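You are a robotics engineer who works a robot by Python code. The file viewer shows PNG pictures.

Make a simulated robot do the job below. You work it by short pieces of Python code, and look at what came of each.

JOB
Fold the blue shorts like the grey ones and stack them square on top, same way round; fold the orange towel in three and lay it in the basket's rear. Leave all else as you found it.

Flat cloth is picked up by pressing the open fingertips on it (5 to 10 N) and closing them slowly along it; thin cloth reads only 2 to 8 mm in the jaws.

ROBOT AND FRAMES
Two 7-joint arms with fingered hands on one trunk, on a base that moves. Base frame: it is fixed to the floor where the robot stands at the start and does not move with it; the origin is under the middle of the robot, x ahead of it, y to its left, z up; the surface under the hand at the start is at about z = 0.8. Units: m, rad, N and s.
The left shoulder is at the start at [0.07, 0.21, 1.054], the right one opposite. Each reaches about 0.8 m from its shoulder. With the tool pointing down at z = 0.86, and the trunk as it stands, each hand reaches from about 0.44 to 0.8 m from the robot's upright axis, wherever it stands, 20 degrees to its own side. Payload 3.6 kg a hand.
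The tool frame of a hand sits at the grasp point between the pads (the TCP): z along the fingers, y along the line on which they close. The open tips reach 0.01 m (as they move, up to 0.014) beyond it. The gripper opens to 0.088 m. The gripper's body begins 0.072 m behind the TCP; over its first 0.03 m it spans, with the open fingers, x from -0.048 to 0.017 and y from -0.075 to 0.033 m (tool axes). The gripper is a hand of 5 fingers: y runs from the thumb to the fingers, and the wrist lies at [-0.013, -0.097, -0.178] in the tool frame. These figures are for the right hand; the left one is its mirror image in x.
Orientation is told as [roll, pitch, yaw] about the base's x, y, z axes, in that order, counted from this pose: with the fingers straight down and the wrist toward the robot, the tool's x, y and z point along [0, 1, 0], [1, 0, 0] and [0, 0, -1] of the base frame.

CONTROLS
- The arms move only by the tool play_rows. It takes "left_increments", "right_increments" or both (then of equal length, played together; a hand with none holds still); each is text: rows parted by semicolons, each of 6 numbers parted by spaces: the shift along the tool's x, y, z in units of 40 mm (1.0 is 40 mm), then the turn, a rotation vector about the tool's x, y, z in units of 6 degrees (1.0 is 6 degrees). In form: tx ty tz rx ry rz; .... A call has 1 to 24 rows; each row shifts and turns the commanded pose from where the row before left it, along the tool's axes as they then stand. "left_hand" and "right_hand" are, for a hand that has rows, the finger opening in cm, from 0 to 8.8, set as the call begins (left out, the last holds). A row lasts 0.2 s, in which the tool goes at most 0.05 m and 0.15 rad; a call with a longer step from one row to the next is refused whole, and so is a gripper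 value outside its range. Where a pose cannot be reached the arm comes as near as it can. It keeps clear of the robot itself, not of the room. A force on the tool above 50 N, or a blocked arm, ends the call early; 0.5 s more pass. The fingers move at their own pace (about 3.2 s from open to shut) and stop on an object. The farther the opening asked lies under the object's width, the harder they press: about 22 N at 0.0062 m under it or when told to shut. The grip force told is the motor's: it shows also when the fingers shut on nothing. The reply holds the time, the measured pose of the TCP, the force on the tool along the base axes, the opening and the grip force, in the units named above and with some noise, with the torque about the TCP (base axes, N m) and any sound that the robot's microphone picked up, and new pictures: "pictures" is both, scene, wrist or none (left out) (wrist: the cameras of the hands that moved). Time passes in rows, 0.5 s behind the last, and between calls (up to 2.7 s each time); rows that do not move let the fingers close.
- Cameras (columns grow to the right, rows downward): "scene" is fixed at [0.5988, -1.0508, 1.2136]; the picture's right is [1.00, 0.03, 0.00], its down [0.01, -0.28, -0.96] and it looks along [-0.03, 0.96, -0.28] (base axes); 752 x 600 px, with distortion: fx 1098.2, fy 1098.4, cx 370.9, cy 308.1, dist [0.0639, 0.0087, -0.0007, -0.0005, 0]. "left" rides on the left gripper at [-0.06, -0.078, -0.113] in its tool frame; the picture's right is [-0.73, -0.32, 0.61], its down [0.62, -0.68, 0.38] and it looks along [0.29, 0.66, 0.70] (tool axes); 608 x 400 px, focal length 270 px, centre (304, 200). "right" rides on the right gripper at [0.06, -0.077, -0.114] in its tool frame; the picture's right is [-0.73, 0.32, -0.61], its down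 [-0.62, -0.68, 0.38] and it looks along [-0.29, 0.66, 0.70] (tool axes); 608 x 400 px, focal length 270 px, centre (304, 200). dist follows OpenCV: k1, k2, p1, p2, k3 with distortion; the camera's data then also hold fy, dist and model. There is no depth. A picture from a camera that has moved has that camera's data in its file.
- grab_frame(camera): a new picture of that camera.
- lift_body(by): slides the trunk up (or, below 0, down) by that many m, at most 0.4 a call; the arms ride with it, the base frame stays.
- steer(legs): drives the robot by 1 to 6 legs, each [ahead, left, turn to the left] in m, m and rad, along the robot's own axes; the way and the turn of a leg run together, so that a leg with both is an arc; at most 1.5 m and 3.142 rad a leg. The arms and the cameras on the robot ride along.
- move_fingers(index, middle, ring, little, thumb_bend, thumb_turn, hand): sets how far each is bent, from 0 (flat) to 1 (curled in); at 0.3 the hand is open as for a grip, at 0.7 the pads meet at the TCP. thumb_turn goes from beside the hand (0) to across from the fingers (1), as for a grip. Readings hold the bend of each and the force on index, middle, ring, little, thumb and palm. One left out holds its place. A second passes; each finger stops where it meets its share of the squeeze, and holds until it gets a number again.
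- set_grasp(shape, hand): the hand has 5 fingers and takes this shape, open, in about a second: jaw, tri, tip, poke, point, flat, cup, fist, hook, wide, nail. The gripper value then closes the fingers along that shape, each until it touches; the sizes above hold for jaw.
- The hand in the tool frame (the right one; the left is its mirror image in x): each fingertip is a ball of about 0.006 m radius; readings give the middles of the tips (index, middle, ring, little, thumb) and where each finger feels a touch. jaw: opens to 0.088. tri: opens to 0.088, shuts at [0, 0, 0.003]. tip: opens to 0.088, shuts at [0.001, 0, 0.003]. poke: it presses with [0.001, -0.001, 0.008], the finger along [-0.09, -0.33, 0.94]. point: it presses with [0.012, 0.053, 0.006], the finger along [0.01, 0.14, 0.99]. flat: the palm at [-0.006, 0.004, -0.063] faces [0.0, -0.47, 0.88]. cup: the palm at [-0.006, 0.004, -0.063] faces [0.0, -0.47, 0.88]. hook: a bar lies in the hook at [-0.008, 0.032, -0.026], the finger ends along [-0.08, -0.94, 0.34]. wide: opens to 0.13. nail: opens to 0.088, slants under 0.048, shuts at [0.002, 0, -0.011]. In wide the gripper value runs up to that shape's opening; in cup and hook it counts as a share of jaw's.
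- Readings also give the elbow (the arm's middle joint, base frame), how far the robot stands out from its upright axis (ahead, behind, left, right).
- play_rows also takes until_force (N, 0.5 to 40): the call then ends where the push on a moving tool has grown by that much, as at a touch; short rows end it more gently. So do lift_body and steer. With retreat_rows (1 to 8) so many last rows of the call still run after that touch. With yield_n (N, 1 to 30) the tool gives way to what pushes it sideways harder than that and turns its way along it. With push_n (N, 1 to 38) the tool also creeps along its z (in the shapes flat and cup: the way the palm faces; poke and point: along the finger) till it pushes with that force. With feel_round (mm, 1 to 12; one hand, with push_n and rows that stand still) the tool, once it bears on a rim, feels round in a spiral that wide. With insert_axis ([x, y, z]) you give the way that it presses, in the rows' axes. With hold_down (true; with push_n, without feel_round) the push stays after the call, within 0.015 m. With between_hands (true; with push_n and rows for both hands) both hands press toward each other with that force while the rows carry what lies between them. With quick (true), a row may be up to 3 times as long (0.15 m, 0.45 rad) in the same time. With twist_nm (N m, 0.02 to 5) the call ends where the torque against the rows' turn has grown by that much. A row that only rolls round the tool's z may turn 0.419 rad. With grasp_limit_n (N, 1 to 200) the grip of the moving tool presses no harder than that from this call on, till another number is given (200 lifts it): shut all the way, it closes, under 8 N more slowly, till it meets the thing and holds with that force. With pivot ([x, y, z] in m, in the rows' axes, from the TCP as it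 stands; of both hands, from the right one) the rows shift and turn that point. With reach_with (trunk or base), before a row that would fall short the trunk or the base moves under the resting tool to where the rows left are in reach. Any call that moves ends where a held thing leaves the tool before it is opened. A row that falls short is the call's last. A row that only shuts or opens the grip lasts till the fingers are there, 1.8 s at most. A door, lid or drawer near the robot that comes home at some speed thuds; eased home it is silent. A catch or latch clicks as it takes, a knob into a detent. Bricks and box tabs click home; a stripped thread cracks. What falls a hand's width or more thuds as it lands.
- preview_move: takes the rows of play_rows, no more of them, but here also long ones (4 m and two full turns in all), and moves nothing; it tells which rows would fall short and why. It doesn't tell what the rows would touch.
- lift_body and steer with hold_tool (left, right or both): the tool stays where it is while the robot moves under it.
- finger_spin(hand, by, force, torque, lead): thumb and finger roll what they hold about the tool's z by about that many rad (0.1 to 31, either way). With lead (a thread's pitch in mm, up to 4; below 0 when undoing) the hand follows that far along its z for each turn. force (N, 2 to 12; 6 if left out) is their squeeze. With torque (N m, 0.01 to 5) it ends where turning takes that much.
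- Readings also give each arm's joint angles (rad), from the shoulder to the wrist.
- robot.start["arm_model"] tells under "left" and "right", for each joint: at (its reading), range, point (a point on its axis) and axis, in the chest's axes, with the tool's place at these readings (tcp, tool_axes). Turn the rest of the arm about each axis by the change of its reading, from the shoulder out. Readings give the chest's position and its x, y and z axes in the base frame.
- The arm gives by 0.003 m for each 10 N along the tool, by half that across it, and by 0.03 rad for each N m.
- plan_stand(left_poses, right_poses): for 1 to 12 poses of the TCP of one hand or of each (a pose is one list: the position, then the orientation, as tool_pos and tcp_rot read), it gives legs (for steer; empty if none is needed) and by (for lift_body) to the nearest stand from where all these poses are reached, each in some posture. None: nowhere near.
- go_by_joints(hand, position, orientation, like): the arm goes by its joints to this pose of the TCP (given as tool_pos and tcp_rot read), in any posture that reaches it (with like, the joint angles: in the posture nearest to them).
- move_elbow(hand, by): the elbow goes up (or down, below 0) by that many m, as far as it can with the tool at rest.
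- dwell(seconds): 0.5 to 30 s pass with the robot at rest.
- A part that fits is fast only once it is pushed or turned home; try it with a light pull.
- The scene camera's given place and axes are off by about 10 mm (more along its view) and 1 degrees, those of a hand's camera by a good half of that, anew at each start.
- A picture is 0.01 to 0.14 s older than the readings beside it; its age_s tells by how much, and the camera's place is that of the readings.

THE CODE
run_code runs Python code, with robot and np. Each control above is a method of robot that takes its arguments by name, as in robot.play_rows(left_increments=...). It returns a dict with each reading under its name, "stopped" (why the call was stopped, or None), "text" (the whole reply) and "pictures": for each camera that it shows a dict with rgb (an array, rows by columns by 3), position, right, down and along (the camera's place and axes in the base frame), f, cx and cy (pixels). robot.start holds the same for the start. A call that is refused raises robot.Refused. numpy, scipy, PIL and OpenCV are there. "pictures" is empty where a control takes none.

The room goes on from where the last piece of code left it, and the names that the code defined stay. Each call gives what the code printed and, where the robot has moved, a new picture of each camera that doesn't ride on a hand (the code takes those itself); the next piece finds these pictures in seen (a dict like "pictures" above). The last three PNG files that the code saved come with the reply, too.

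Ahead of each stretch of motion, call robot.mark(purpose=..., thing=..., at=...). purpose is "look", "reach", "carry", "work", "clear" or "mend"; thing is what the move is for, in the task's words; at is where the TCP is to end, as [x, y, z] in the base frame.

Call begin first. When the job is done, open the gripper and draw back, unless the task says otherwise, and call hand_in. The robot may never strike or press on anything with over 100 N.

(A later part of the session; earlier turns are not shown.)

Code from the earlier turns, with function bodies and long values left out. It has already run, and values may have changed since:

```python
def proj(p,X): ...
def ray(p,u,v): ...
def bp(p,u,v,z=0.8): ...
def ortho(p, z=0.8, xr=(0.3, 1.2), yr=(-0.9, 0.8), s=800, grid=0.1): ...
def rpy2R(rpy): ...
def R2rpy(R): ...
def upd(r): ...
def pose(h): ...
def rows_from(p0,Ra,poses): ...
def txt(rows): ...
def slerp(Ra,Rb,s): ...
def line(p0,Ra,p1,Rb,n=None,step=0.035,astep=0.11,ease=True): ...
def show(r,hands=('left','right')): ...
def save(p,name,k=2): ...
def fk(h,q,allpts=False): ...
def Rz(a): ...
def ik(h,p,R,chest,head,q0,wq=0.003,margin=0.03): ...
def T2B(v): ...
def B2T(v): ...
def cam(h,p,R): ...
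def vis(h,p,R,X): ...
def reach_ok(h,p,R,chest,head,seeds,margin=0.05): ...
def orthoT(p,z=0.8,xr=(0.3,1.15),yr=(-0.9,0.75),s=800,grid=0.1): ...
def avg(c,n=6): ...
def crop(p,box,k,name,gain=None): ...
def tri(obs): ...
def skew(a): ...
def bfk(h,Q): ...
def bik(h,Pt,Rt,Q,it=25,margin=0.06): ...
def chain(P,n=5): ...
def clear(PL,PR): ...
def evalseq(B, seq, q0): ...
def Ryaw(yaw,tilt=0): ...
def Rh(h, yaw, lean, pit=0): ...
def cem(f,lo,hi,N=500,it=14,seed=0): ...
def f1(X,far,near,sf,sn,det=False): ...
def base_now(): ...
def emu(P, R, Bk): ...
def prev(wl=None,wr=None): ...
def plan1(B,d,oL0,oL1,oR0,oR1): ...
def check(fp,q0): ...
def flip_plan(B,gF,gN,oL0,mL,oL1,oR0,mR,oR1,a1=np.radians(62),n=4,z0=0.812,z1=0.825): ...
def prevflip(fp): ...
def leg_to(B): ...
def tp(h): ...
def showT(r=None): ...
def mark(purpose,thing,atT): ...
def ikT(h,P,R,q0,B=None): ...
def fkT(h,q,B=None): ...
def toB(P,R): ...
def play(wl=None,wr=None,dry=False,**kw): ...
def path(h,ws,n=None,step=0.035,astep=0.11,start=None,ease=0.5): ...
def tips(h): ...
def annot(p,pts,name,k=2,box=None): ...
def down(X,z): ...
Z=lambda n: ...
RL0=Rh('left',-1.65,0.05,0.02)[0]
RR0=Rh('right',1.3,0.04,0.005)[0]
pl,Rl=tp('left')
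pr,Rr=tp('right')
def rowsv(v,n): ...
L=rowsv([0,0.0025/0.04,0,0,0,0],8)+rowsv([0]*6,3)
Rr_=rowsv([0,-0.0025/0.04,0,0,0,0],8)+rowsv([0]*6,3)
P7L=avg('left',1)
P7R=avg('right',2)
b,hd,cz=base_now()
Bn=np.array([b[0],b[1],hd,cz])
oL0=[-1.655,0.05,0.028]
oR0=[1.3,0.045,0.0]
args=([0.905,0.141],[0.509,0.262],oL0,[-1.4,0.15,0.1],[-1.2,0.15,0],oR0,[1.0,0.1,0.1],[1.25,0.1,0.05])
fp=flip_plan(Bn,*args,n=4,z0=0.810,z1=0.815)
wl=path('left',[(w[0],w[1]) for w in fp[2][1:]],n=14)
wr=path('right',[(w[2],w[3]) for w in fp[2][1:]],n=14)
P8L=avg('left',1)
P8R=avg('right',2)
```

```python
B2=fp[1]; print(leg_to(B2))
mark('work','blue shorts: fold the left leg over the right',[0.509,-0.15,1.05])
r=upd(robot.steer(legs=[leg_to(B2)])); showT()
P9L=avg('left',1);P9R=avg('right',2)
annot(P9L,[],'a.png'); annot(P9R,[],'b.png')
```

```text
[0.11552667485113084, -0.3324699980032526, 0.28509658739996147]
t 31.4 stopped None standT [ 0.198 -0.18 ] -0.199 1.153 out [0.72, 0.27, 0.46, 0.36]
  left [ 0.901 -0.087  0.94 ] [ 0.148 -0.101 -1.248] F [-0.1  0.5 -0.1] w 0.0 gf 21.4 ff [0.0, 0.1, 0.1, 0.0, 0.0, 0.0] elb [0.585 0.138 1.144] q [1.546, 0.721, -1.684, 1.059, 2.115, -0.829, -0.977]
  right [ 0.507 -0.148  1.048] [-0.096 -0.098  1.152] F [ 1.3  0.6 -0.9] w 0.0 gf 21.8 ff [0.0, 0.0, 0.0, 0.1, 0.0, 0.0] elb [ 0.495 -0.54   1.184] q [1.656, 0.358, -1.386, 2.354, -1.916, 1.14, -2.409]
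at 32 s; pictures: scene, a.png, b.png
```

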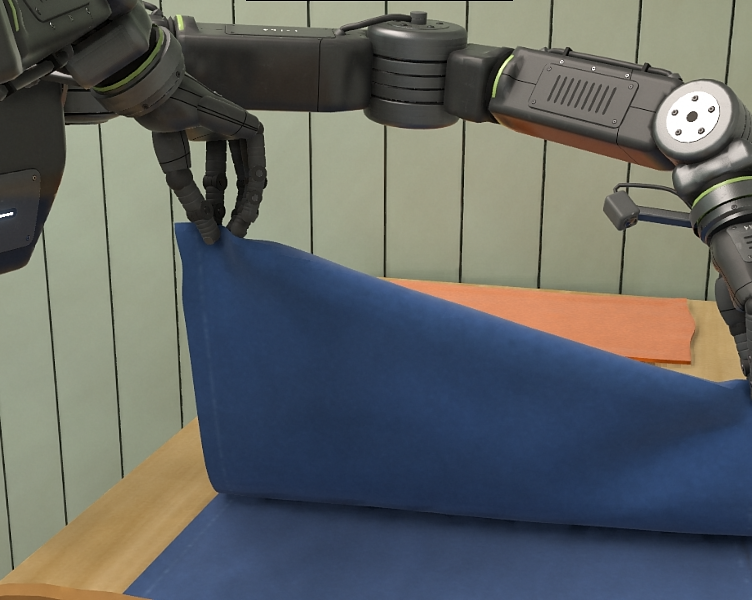

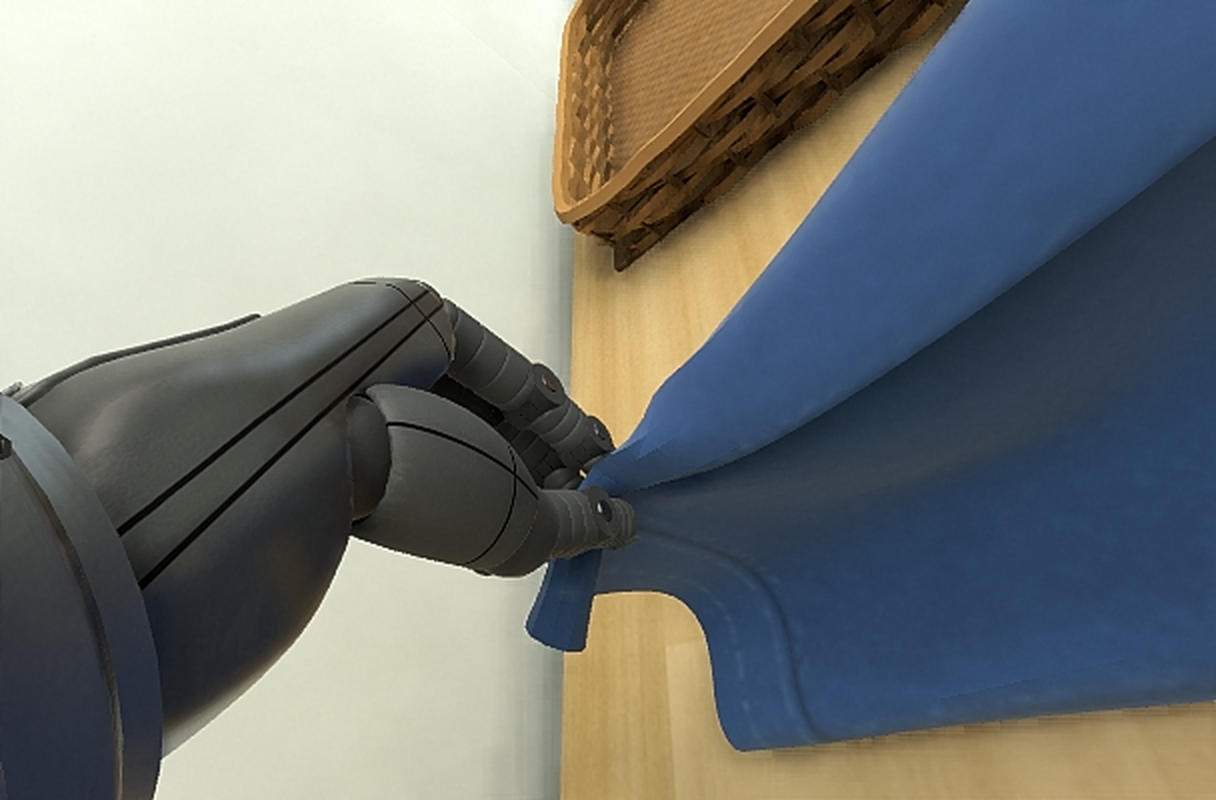

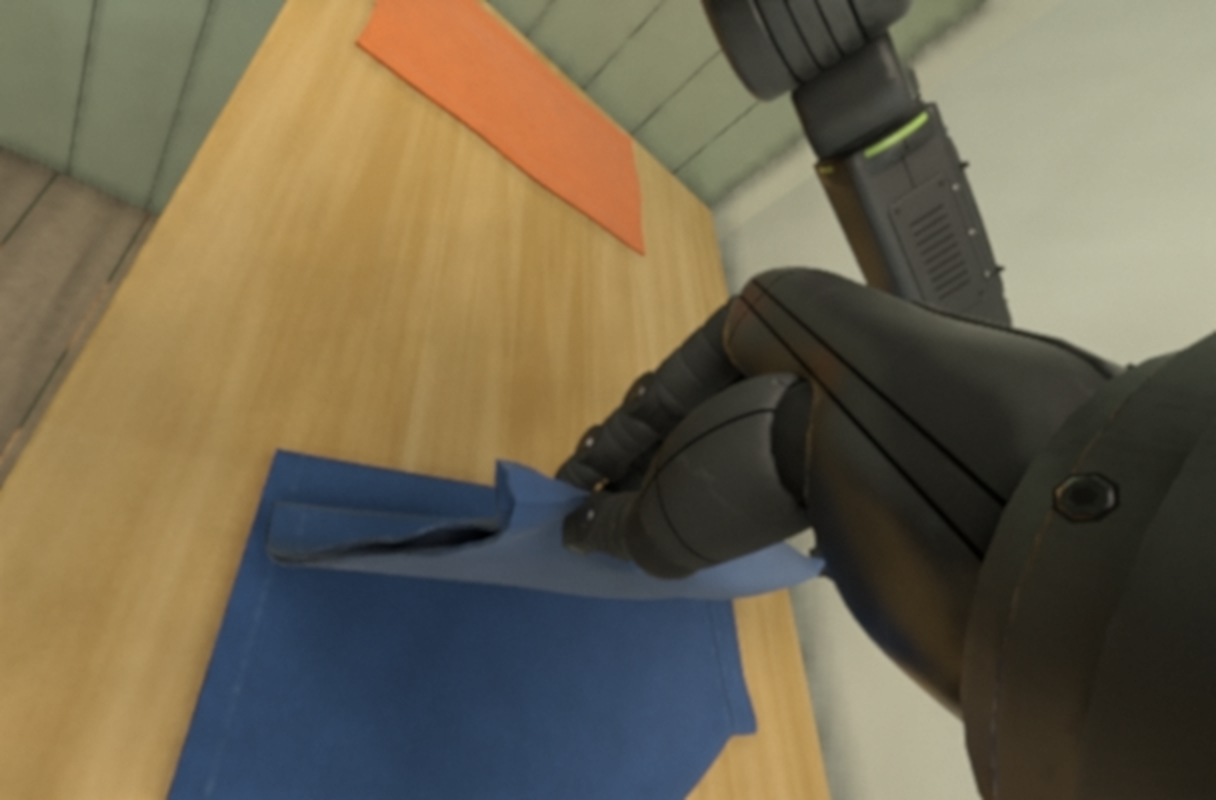

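```python
def bT(p,u,v,z=0.803,k=2): return B2T(bp(p,u/k,v/k,z))
print('lower inner hem',bT(P9R,278,451),'upper inner hem',bT(P9R,275,502,0.807),'bend',bT(P9R,268,555,0.82),'waist R corner',bT(P9R,756,730,0.81))
print('fold at waist',bT(P9L,735,750,0.808),'fold mid',bT(P9L,1210,703,0.805))
orthoT(P9R,0.805,xr=(0.4,1.05),yr=(-0.4,0.2),s=1400,grid=0.05).save('a.png')
orthoT(P9L,0.805,xr=(0.6,1.05),yr=(-0.4,0.1),s=1600,grid=0.05).save('b.png')
```

```text
lower inner hem [ 0.477 -0.053  0.803] upper inner hem [ 0.482 -0.085  0.807] bend [ 0.483 -0.118  0.82 ] waist R corner [ 0.941 -0.213  0.81 ]
fold at waist [ 0.968 -0.033  0.808] fold mid [ 0.814 -0.037  0.805]
at 32 s; pictures: a.png, b.png
```

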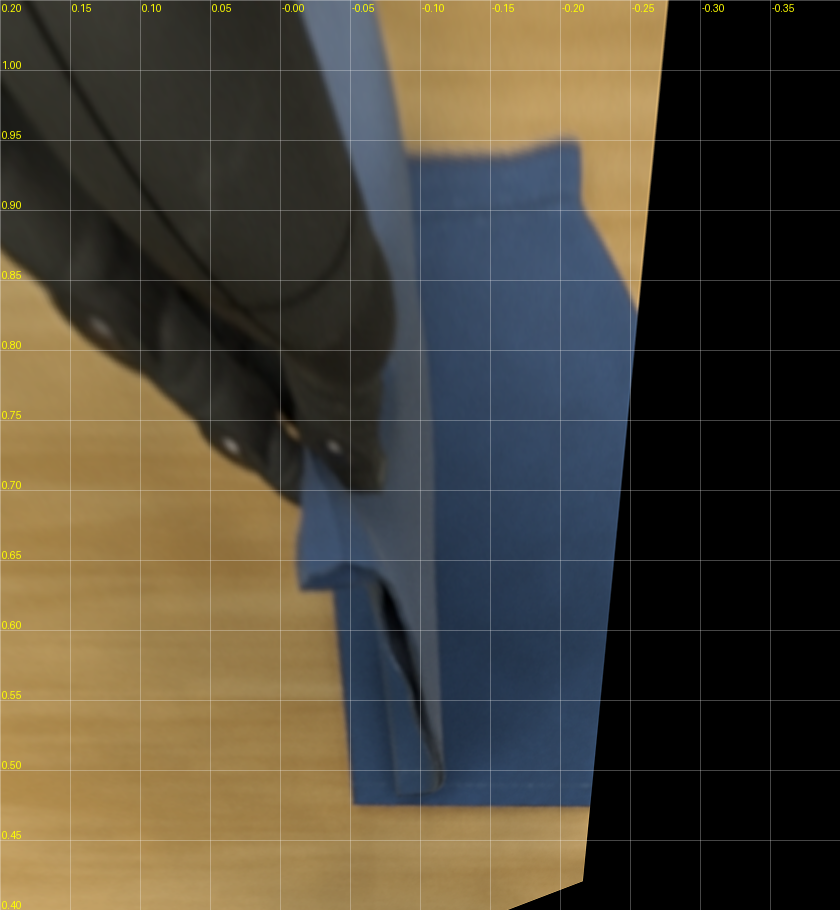

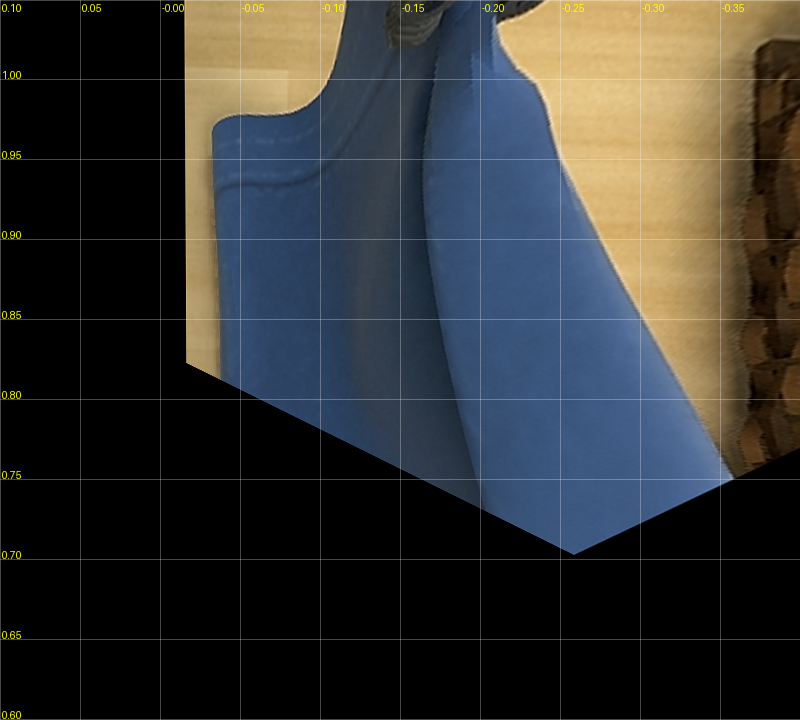

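```python
wl1=path('left',[([0.903,-0.05,0.955],Rh('left',-1.25,0.15,0.05)[0])],n=5)
wr1=path('right',[([0.507,-0.062,1.078],Rh('right',1.1,0.1,0.1)[0])],n=5)
oL1=[-1.2,0.15,-0.2];oR1=[1.25,0.1,0.1]
wl2=path('left',[([0.904,-0.12,0.895],Rh('left',-1.22,0.15,-0.1)[0]),([0.905,-0.184,0.832],Rh('left',*oL1)[0])],n=16,start=wl1[-1])
wr2=path('right',[([0.508,-0.19,0.95],Rh('right',1.15,0.1,0.1)[0]),([0.509,-0.294,0.835],Rh('right',*oR1)[0])],n=16,start=wr1[-1])
print(play(wl1+wl2,wr1+wr2,dry=True))
```

```text
every row is in reach
at 32 s; pictures: scene
```

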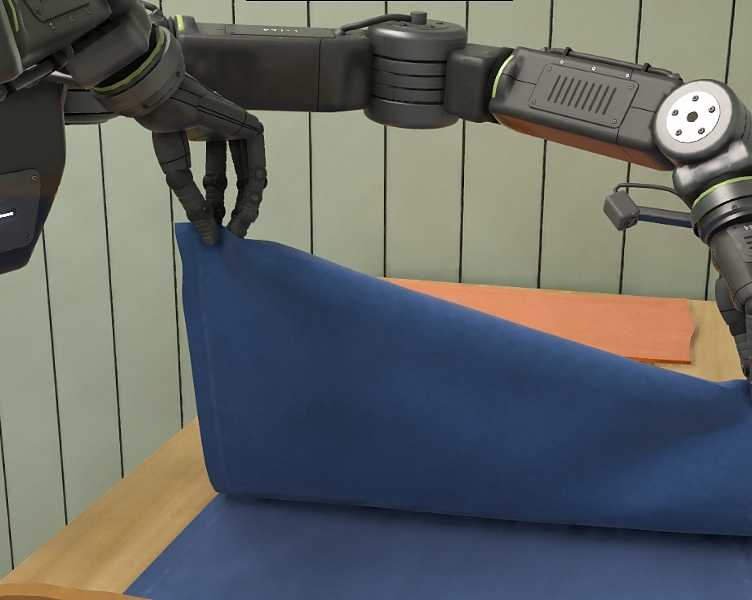

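```python
mark('mend','blue shorts: realign the upper leg',wr1[-1][0])
r=play(wl1,wr1); showT()
P10L=avg('left',1);P10R=avg('right',2)
annot(P10L,[],'a.png'); annot(P10R,[],'b.png')
```

```text
t 34.0 stopped None standT [ 0.198 -0.181] -0.2 1.1532 out [0.71, 0.27, 0.46, 0.27]
  left [ 0.903 -0.052  0.955] [ 0.147 -0.049 -1.25 ] F [-0.2 -0.5 -0.3] w 0.0 gf 21.9 ff [0.0, 0.0, 0.0, 0.0, 0.0, 0.0] elb [0.58  0.148 1.153] q [1.581, 0.756, -1.677, 1.025, 2.105, -0.93, -1.009]
  right [ 0.507 -0.064  1.078] [-0.098 -0.098  1.096] F [ 1.6 -0.2 -1.3] w 0.0 gf 21.4 ff [0.0, 0.0, 0.1, 0.0, 0.1, 0.0] elb [ 0.516 -0.448  1.231] q [1.812, 0.049, -1.401, 2.129, -1.908, 1.164, -2.236]
at 35 s; pictures: scene, a.png, b.png
```

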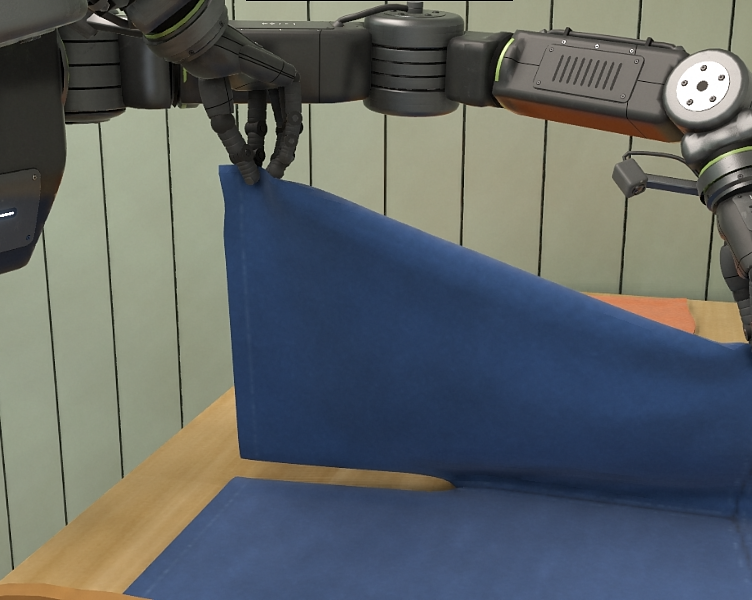

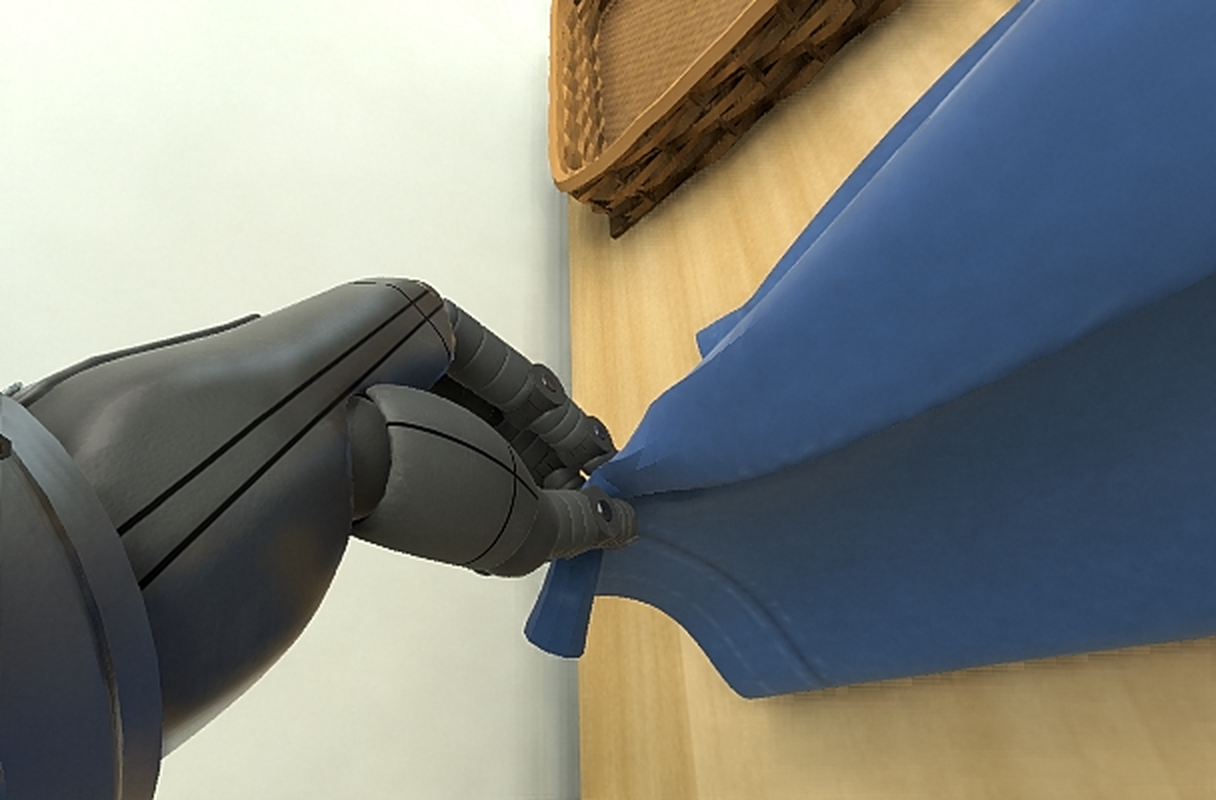

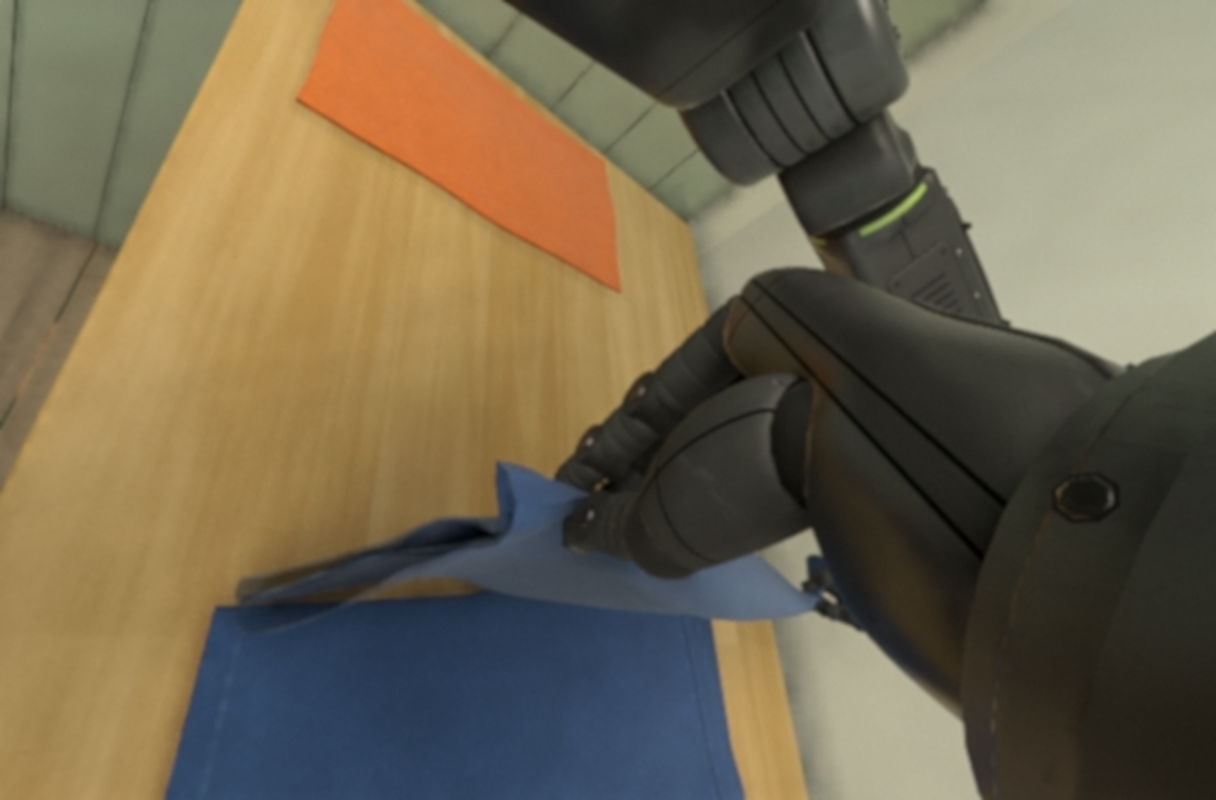

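```python
wl=path('left',[([0.904,-0.095,0.912],Rh('left',-1.22,0.15,-0.05)[0])],n=8)
wr=path('right',[([0.506,-0.074,1.058],Rh('right',1.1,0.1,0.1)[0]),([0.506,-0.15,0.982],Rh('right',1.15,0.1,0.1)[0])],n=8)
mark('work','blue shorts: fold the left leg over the right',[0.509,-0.294,0.835])
r=play(wl,wr); showT()
P11L=avg('left',1);P11R=avg('right',1)
annot(P11L,[],'a.png'); annot(P11R,[],'b.png')
orthoT(P11R,0.805,xr=(0.4,1.05),yr=(-0.4,0.2),s=1400,grid=0.05).save('c.png')
```

```text
t 37.3 stopped None standT [ 0.198 -0.182] -0.2 1.1533 out [0.73, 0.27, 0.43, 0.36]
  left [ 0.904 -0.095  0.912] [ 0.15   0.052 -1.223] F [ 0.7  0.7 -0.5] w 0.0 gf 22.4 ff [0.0, 0.0, 0.0, 0.0, 0.0, 0.0] elb [0.597 0.108 1.142] q [1.545, 0.613, -1.74, 0.967, 1.997, -0.876, -0.878]
  right [ 0.507 -0.15   0.982] [-0.101 -0.108  1.152] F [ 1.   0.1 -0.6] w 0.0 gf 22.0 ff [0.0, 0.0, 0.0, 0.0, 0.0, 0.0] elb [ 0.495 -0.543  1.165] q [1.614, 0.368, -1.62, 2.391, -2.182, 1.021, -2.307]
at 38 s; pictures: scene, a.png, b.png, c.png
```

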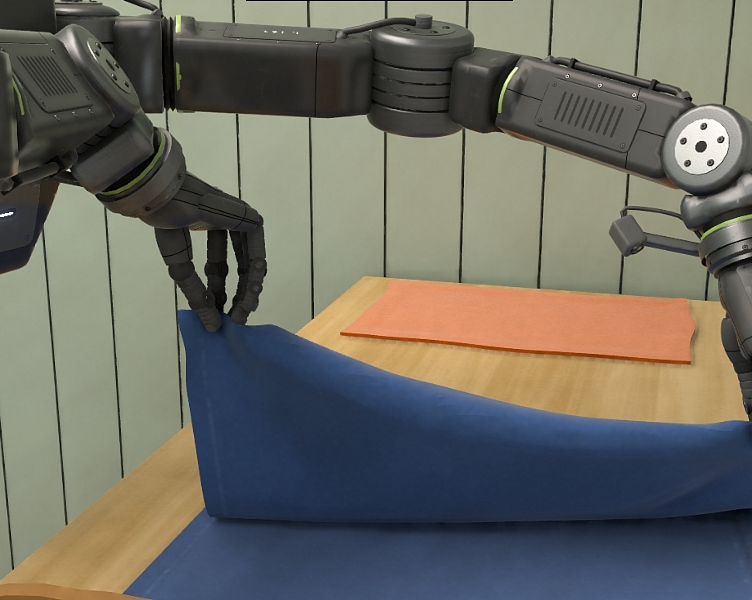

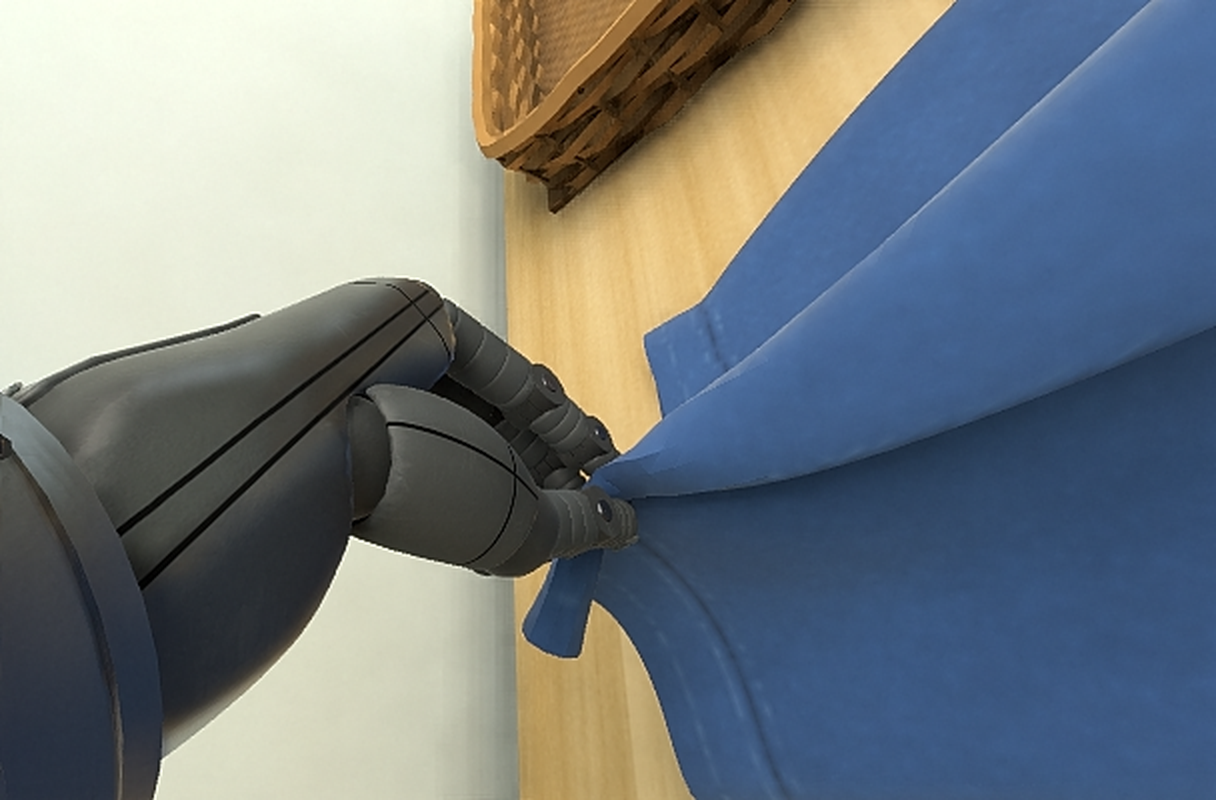

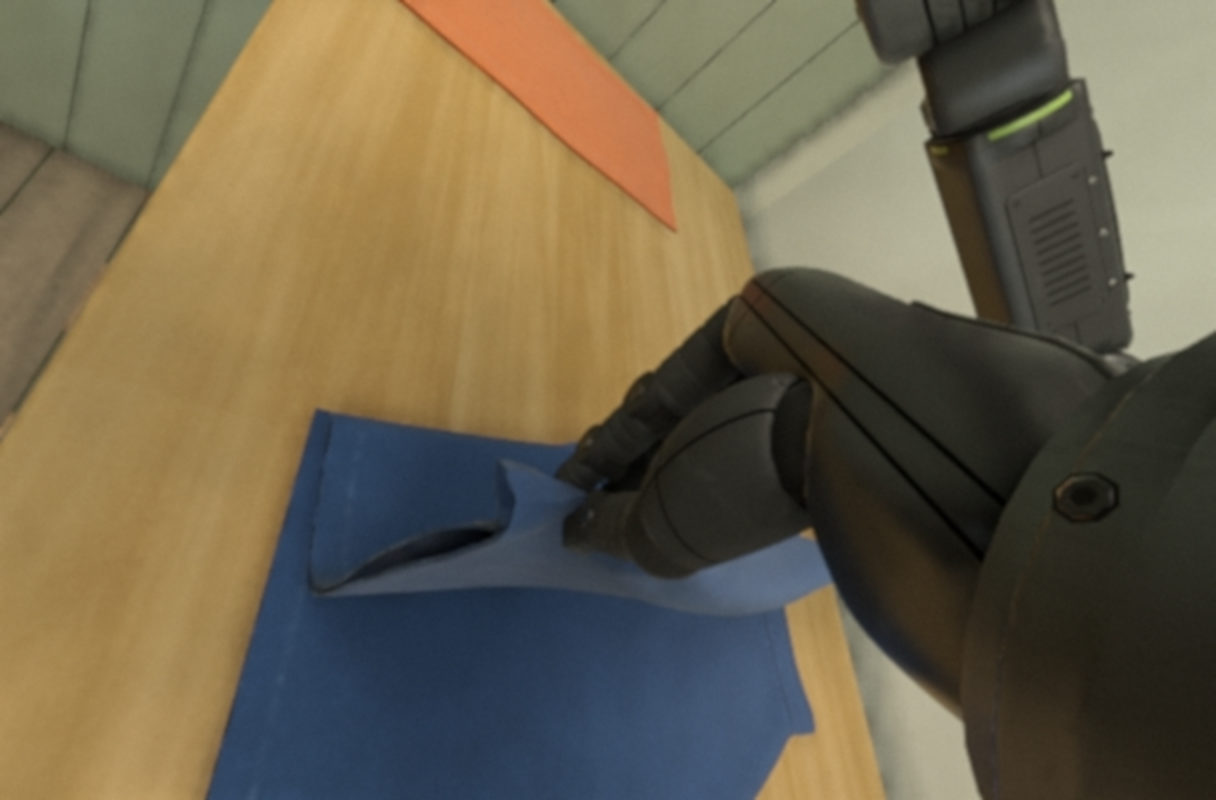

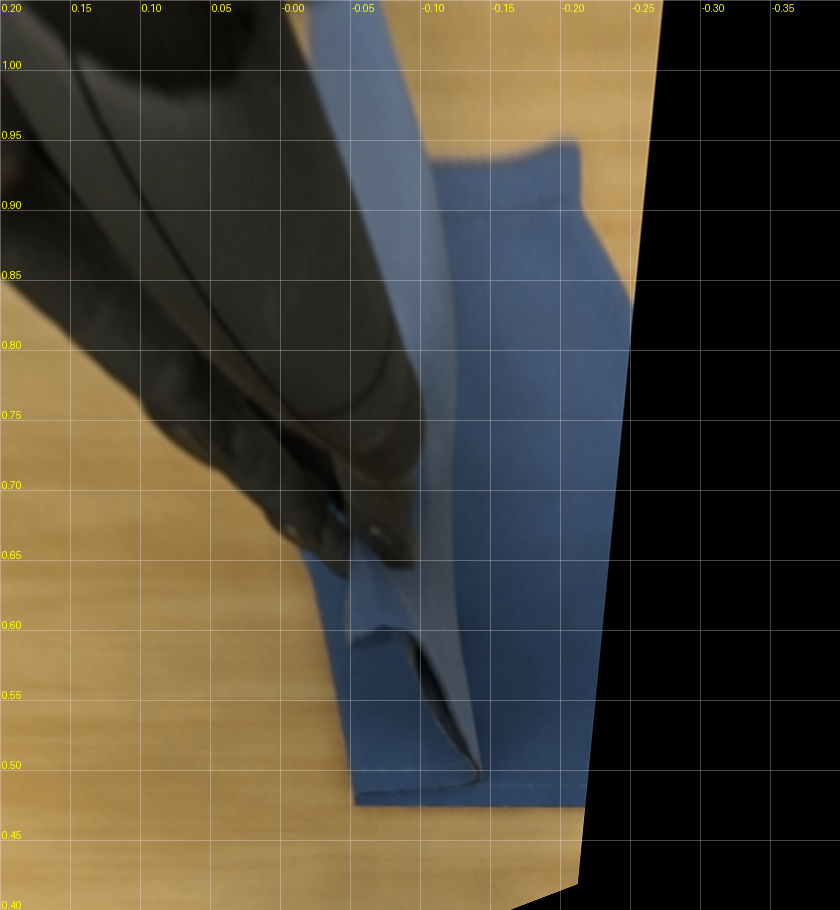

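```python
wl=path('left',[([0.902,-0.184,0.832],Rh('left',*oL1)[0])],n=11)
wr=path('right',[([0.502,-0.23,0.903],Rh('right',1.2,0.1,0.1)[0]),([0.502,-0.293,0.836],Rh('right',*oR1)[0])],n=11)
print(play(wl,wr,dry=True))
r=play(wl,wr); showT()
P12L=avg('left',1);P12R=avg('right',1)
annot(P12L,[],'a.png'); annot(P12R,[],'b.png')
```

```text
every row is in reach
t 41.2 stopped None standT [ 0.198 -0.183] -0.2 1.1549 out [0.75, 0.27, 0.32, 0.5]
  left [ 0.903 -0.183  0.832] [ 0.155  0.196 -1.199] F [-0.5 -0.3 -0.2] w 0.0 gf 22.3 ff [0.0, 0.1, 0.1, 0.0, 0.1, 0.0] elb [ 0.606 -0.013  1.1  ] q [1.412, 0.215, -1.796, 0.55, 1.937, -0.873, -0.84]
  right [ 0.503 -0.293  0.837] [-0.101 -0.093  1.251] F [1.  0.7 0.8] w 0.0 gf 22.2 ff [0.1, 0.1, 0.0, 0.0, 0.0, 0.0] elb [ 0.381 -0.661  1.107] q [1.4, 0.892, -2.005, 2.367, -2.391, 0.56, -2.838]
at 41 s; pictures: scene, a.png, b.png
```

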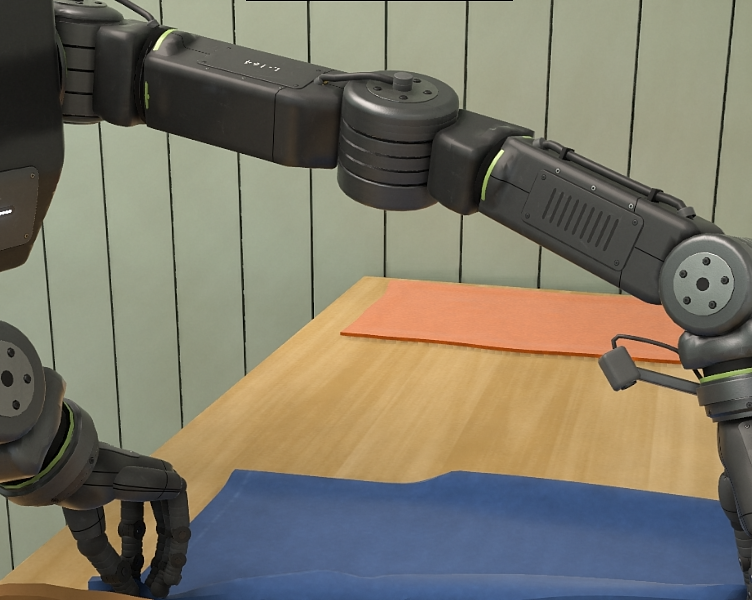

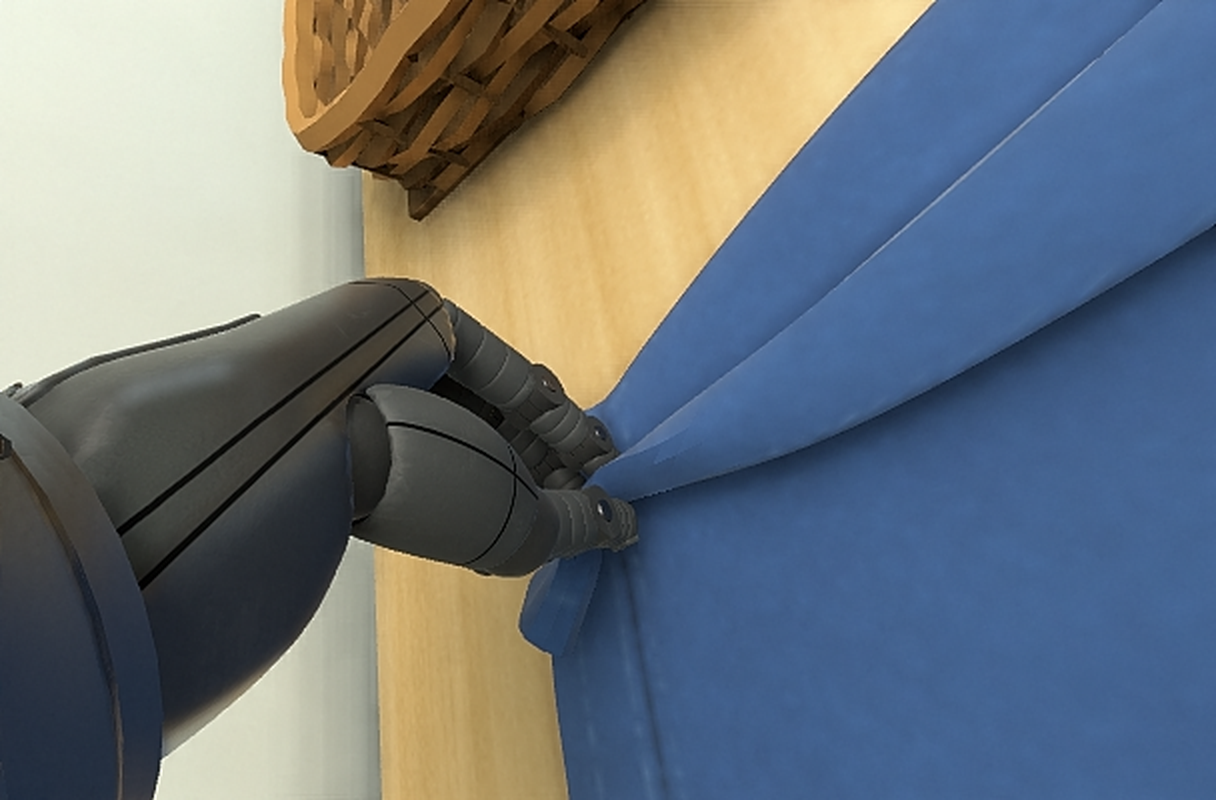

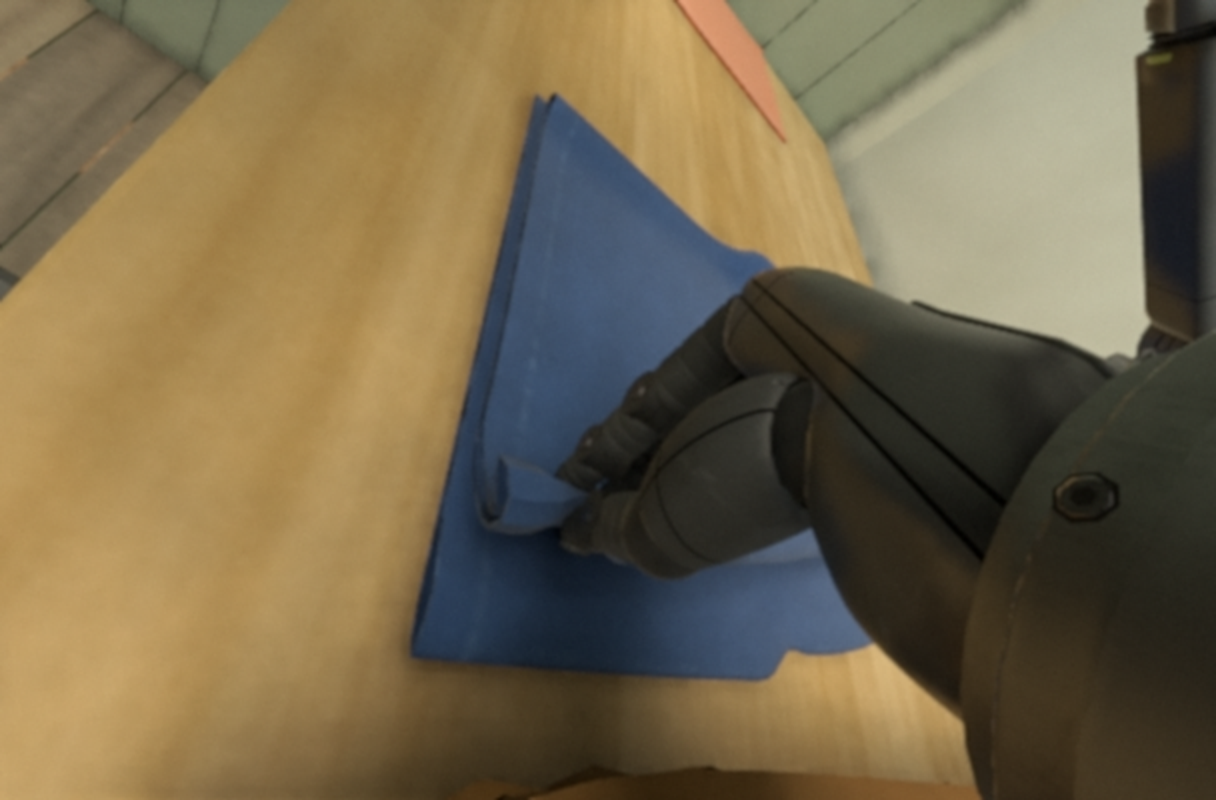

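```python
mark('clear','blue shorts',[0.505,-0.295,0.9])
pl,Rl=tp('left');pr,Rr=tp('right')
wl=line(pl,Rl,pl+[0,-0.008,0.004],Rl,n=7,ease=False); wr=line(pr,Rr,pr+[0,-0.005,0.004],Rr,n=7,ease=False)
wl+=path('left',[(pl+[-0.01,-0.012,0.075],Rh('left',-1.1,0.15,-0.05)[0])],n=5,start=wl[-1])
wr+=path('right',[(pr+[0.005,-0.005,0.075],Rh('right',1.15,0.1,0.1)[0])],n=5,start=wr[-1])
print(play(wl,wr,dry=True))
r=play(wl,wr,left_hand=5,right_hand=5); showT()
P13L=avg('left',1);P13R=avg('right',1)
annot(P13L,[],'a.png'); annot(P13R,[],'b.png')
```

```text
every row is in reach
t 44.3 stopped None standT [ 0.198 -0.183] -0.2 1.1532 out [0.74, 0.27, 0.38, 0.52]
  left [ 0.892 -0.195  0.906] [ 0.147  0.054 -1.094] F [ 0.1 -0.1  0. ] w 0.05 gf 0.1 ff [0.1, 0.0, 0.0, 0.1, 0.0, 0.1] elb [0.61  0.051 1.155] q [1.607, 0.422, -1.894, 1.005, 1.883, -0.73, -0.457]
  right [ 0.507 -0.298  0.912] [-0.096 -0.101  1.15 ] F [ 0.9  0.4 -0.9] w 0.0508 gf 0.1 ff [0.1, 0.0, 0.0, 0.0, 0.0, 0.0] elb [ 0.37  -0.672  1.15 ] q [1.607, 0.955, -1.936, 2.506, -2.211, 0.67, -2.73]
at 44 s; pictures: scene, a.png, b.png
```

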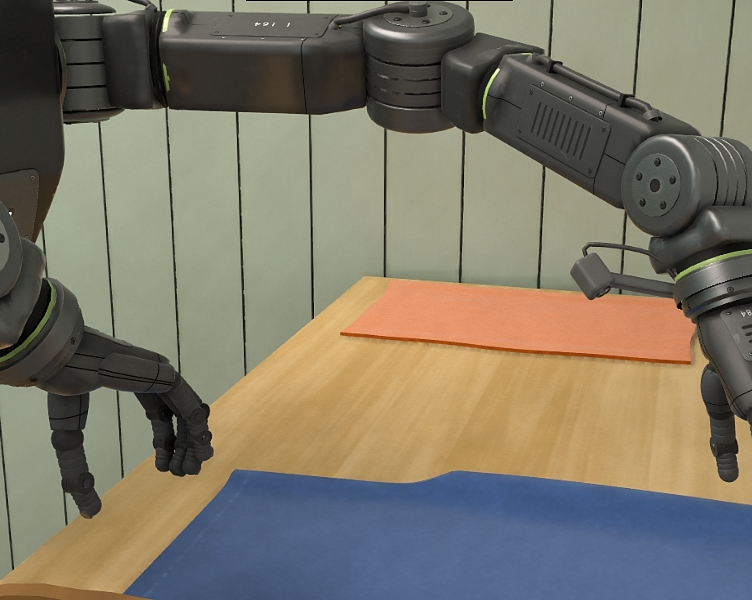

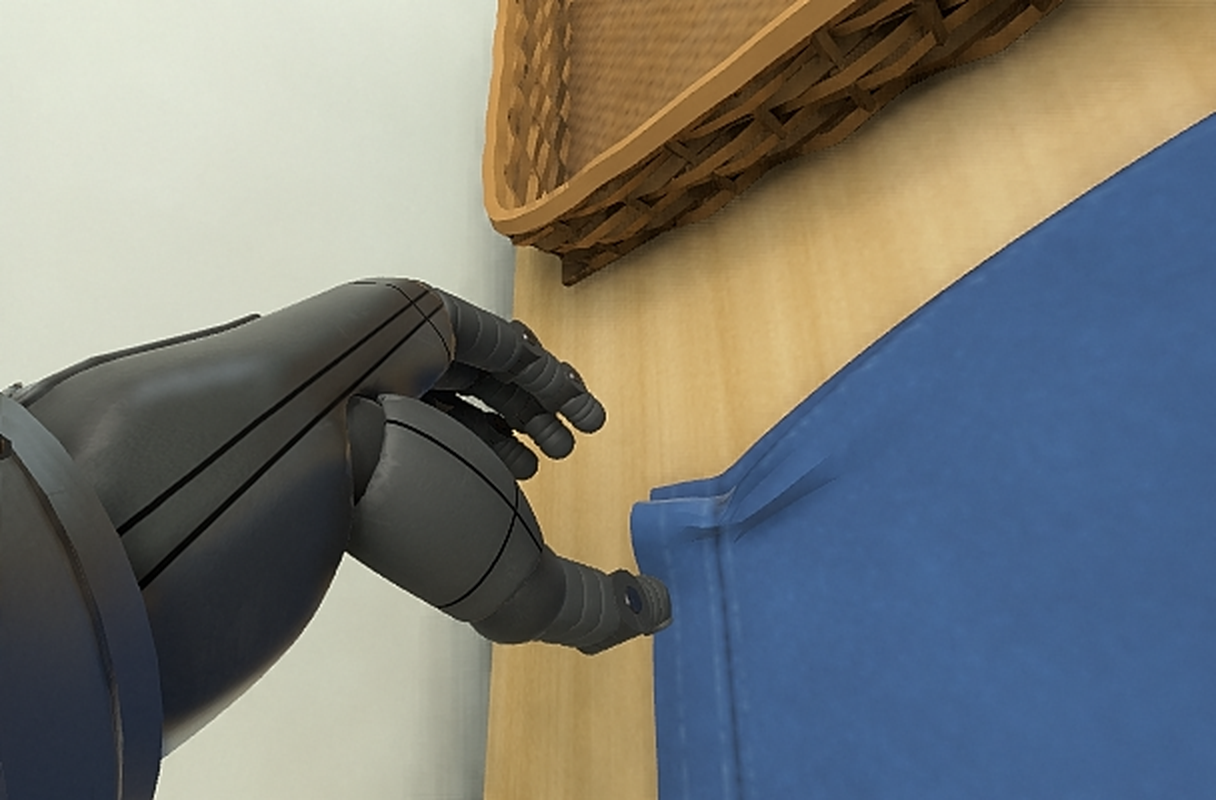

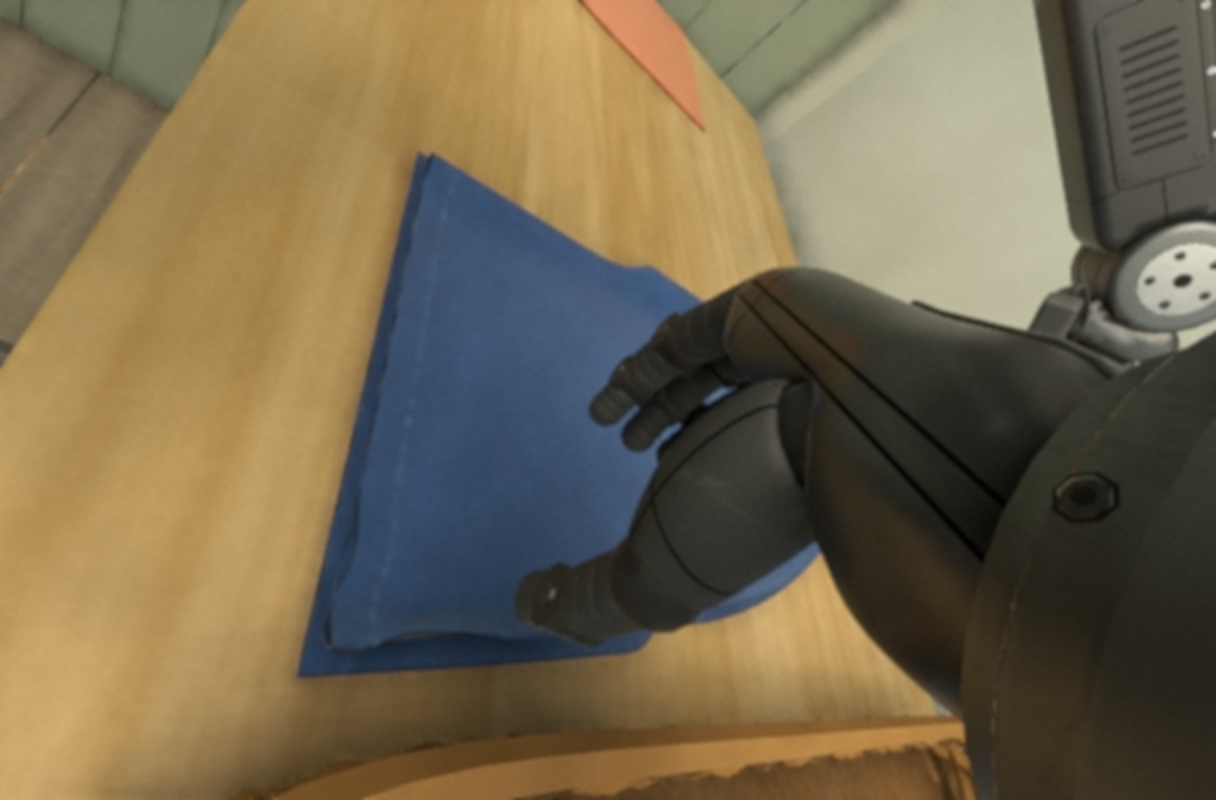

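```python
RL2=Rh('left',0,0.02,0.012)[0]; RR2=Rh('right',0,0.02,0.012)[0]
gL=np.array([0.679,-0.066,0.85]); gR=np.array([0.677,-0.266,0.85])
wl=path('left',[([0.76,-0.09,0.91],Rh('left',-0.4,0.05,0)[0]),(gL,RL2)],n=14)
wr=path('right',[([0.61,-0.29,0.915],Rh('right',0.45,0.05,0.05)[0]),(gR,RR2)],n=14)
print(play(wl,wr,dry=True))
# check the later lift and drape
b,hd,cz=base_now(); Bn=np.array([b[0],b[1],hd,cz])
def test_seq(seq):
    wl=[emu(a,Ra,B) for B,a,Ra,_,_ in seq]; wr=[emu(c,Rc,B) for B,_,_,c,Rc in seq]
    return [l[:150].replace('hand would fall short','').replace('(1 is at the shoulder)','') for l in prev(wl,wr).split('\n')]
def both(B,x,z,pit,dy=0,yaw=0): return (B,[x,-0.066+dy,z],Rh('left',yaw,0.02,pit)[0],[x,-0.266+dy,z],Rh('right',yaw,0.02,pit)[0])
for pit in [0.3,0.5]:
  for bx in [0.02,0.08]:
    B3=[bx,-0.545,0,cz]
    print(pit,bx,test_seq([both(Bn,0.678,0.9,0),both(Bn,0.678,0.815,0),both(Bn,0.678,0.95,pit/2),both(Bn,0.70,1.16,pit),both(B3,0.73,1.12,pit,-0.38),both(B3,0.62,0.98,pit,-0.38),both(B3,0.49,0.85,0.25,-0.38)]))
```

```text
every row is in reach
0.3 0.02 ['every row is in reach']
0.3 0.08 ['every row is in reach']
0.5 0.02 ['every row is in reach']
0.5 0.08 ['every row is in reach']
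at 44 s; pictures: scene
```

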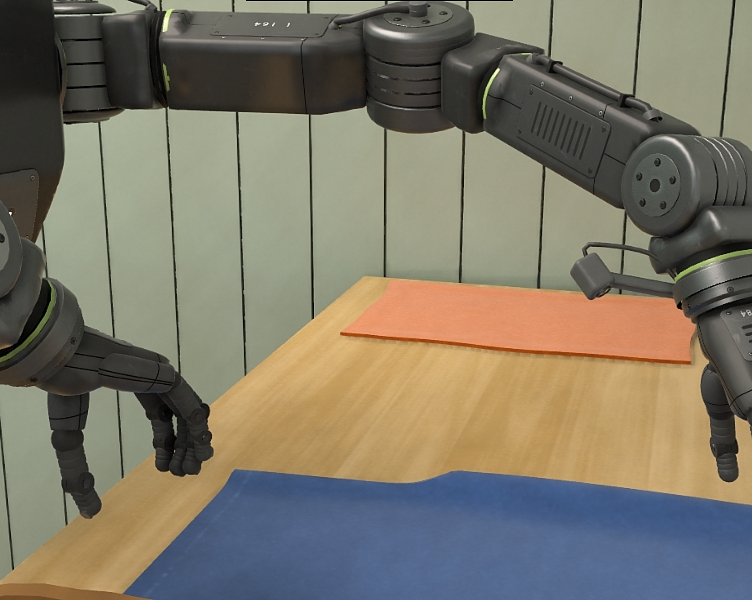

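```python
mark('reach','blue shorts, cross-fold line',[0.677,-0.266,0.815])
r=play(wl,wr,left_hand=8.0,right_hand=8.0); showT()
P14L=avg('left',1);P14R=avg('right',2)
annot(P14L,[(down(tips('left'),0.81),'lime')],'a.png'); annot(P14R,[(down(tips('right'),0.81),'lime')],'b.png')
print(tips('left'),tips('right'))
```

```text
t 48.5 stopped None standT [ 0.198 -0.182] -0.2 1.1532 out [0.56, 0.27, 0.52, 0.35]
  left [ 0.68  -0.066  0.85 ] [ 0.017 -0.014 -0.011] F [ 1.  -0.2 -0.2] w 0.081 gf 0.0 ff [0.0, 0.0, 0.0, 0.0, 0.0, 0.0] elb [0.544 0.205 1.158] q [1.679, 0.96, -2.178, 2.262, 0.559, -1.227, 1.813]
  right [ 0.677 -0.265  0.85 ] [-0.021 -0.012  0.002] F [-0.   0.2  0.3] w 0.0802 gf 0.1 ff [0.0, 0.0, 0.0, 0.0, 0.0, 0.1] elb [ 0.498 -0.536  1.135] q [1.546, 0.339, -1.953, 1.894, -2.435, 1.194, -1.496]
[[ 0.726 -0.071  0.847]
 [ 0.727 -0.056  0.847]
 [ 0.725 -0.042  0.85 ]
 [ 0.725 -0.032  0.867]
 [ 0.634 -0.065  0.847]] [[ 0.722 -0.26   0.847]
 [ 0.724 -0.275  0.848]
 [ 0.724 -0.289  0.852]
 [ 0.723 -0.301  0.866]
 [ 0.631 -0.266  0.847]]
at 49 s; pictures: scene, a.png, b.png
```

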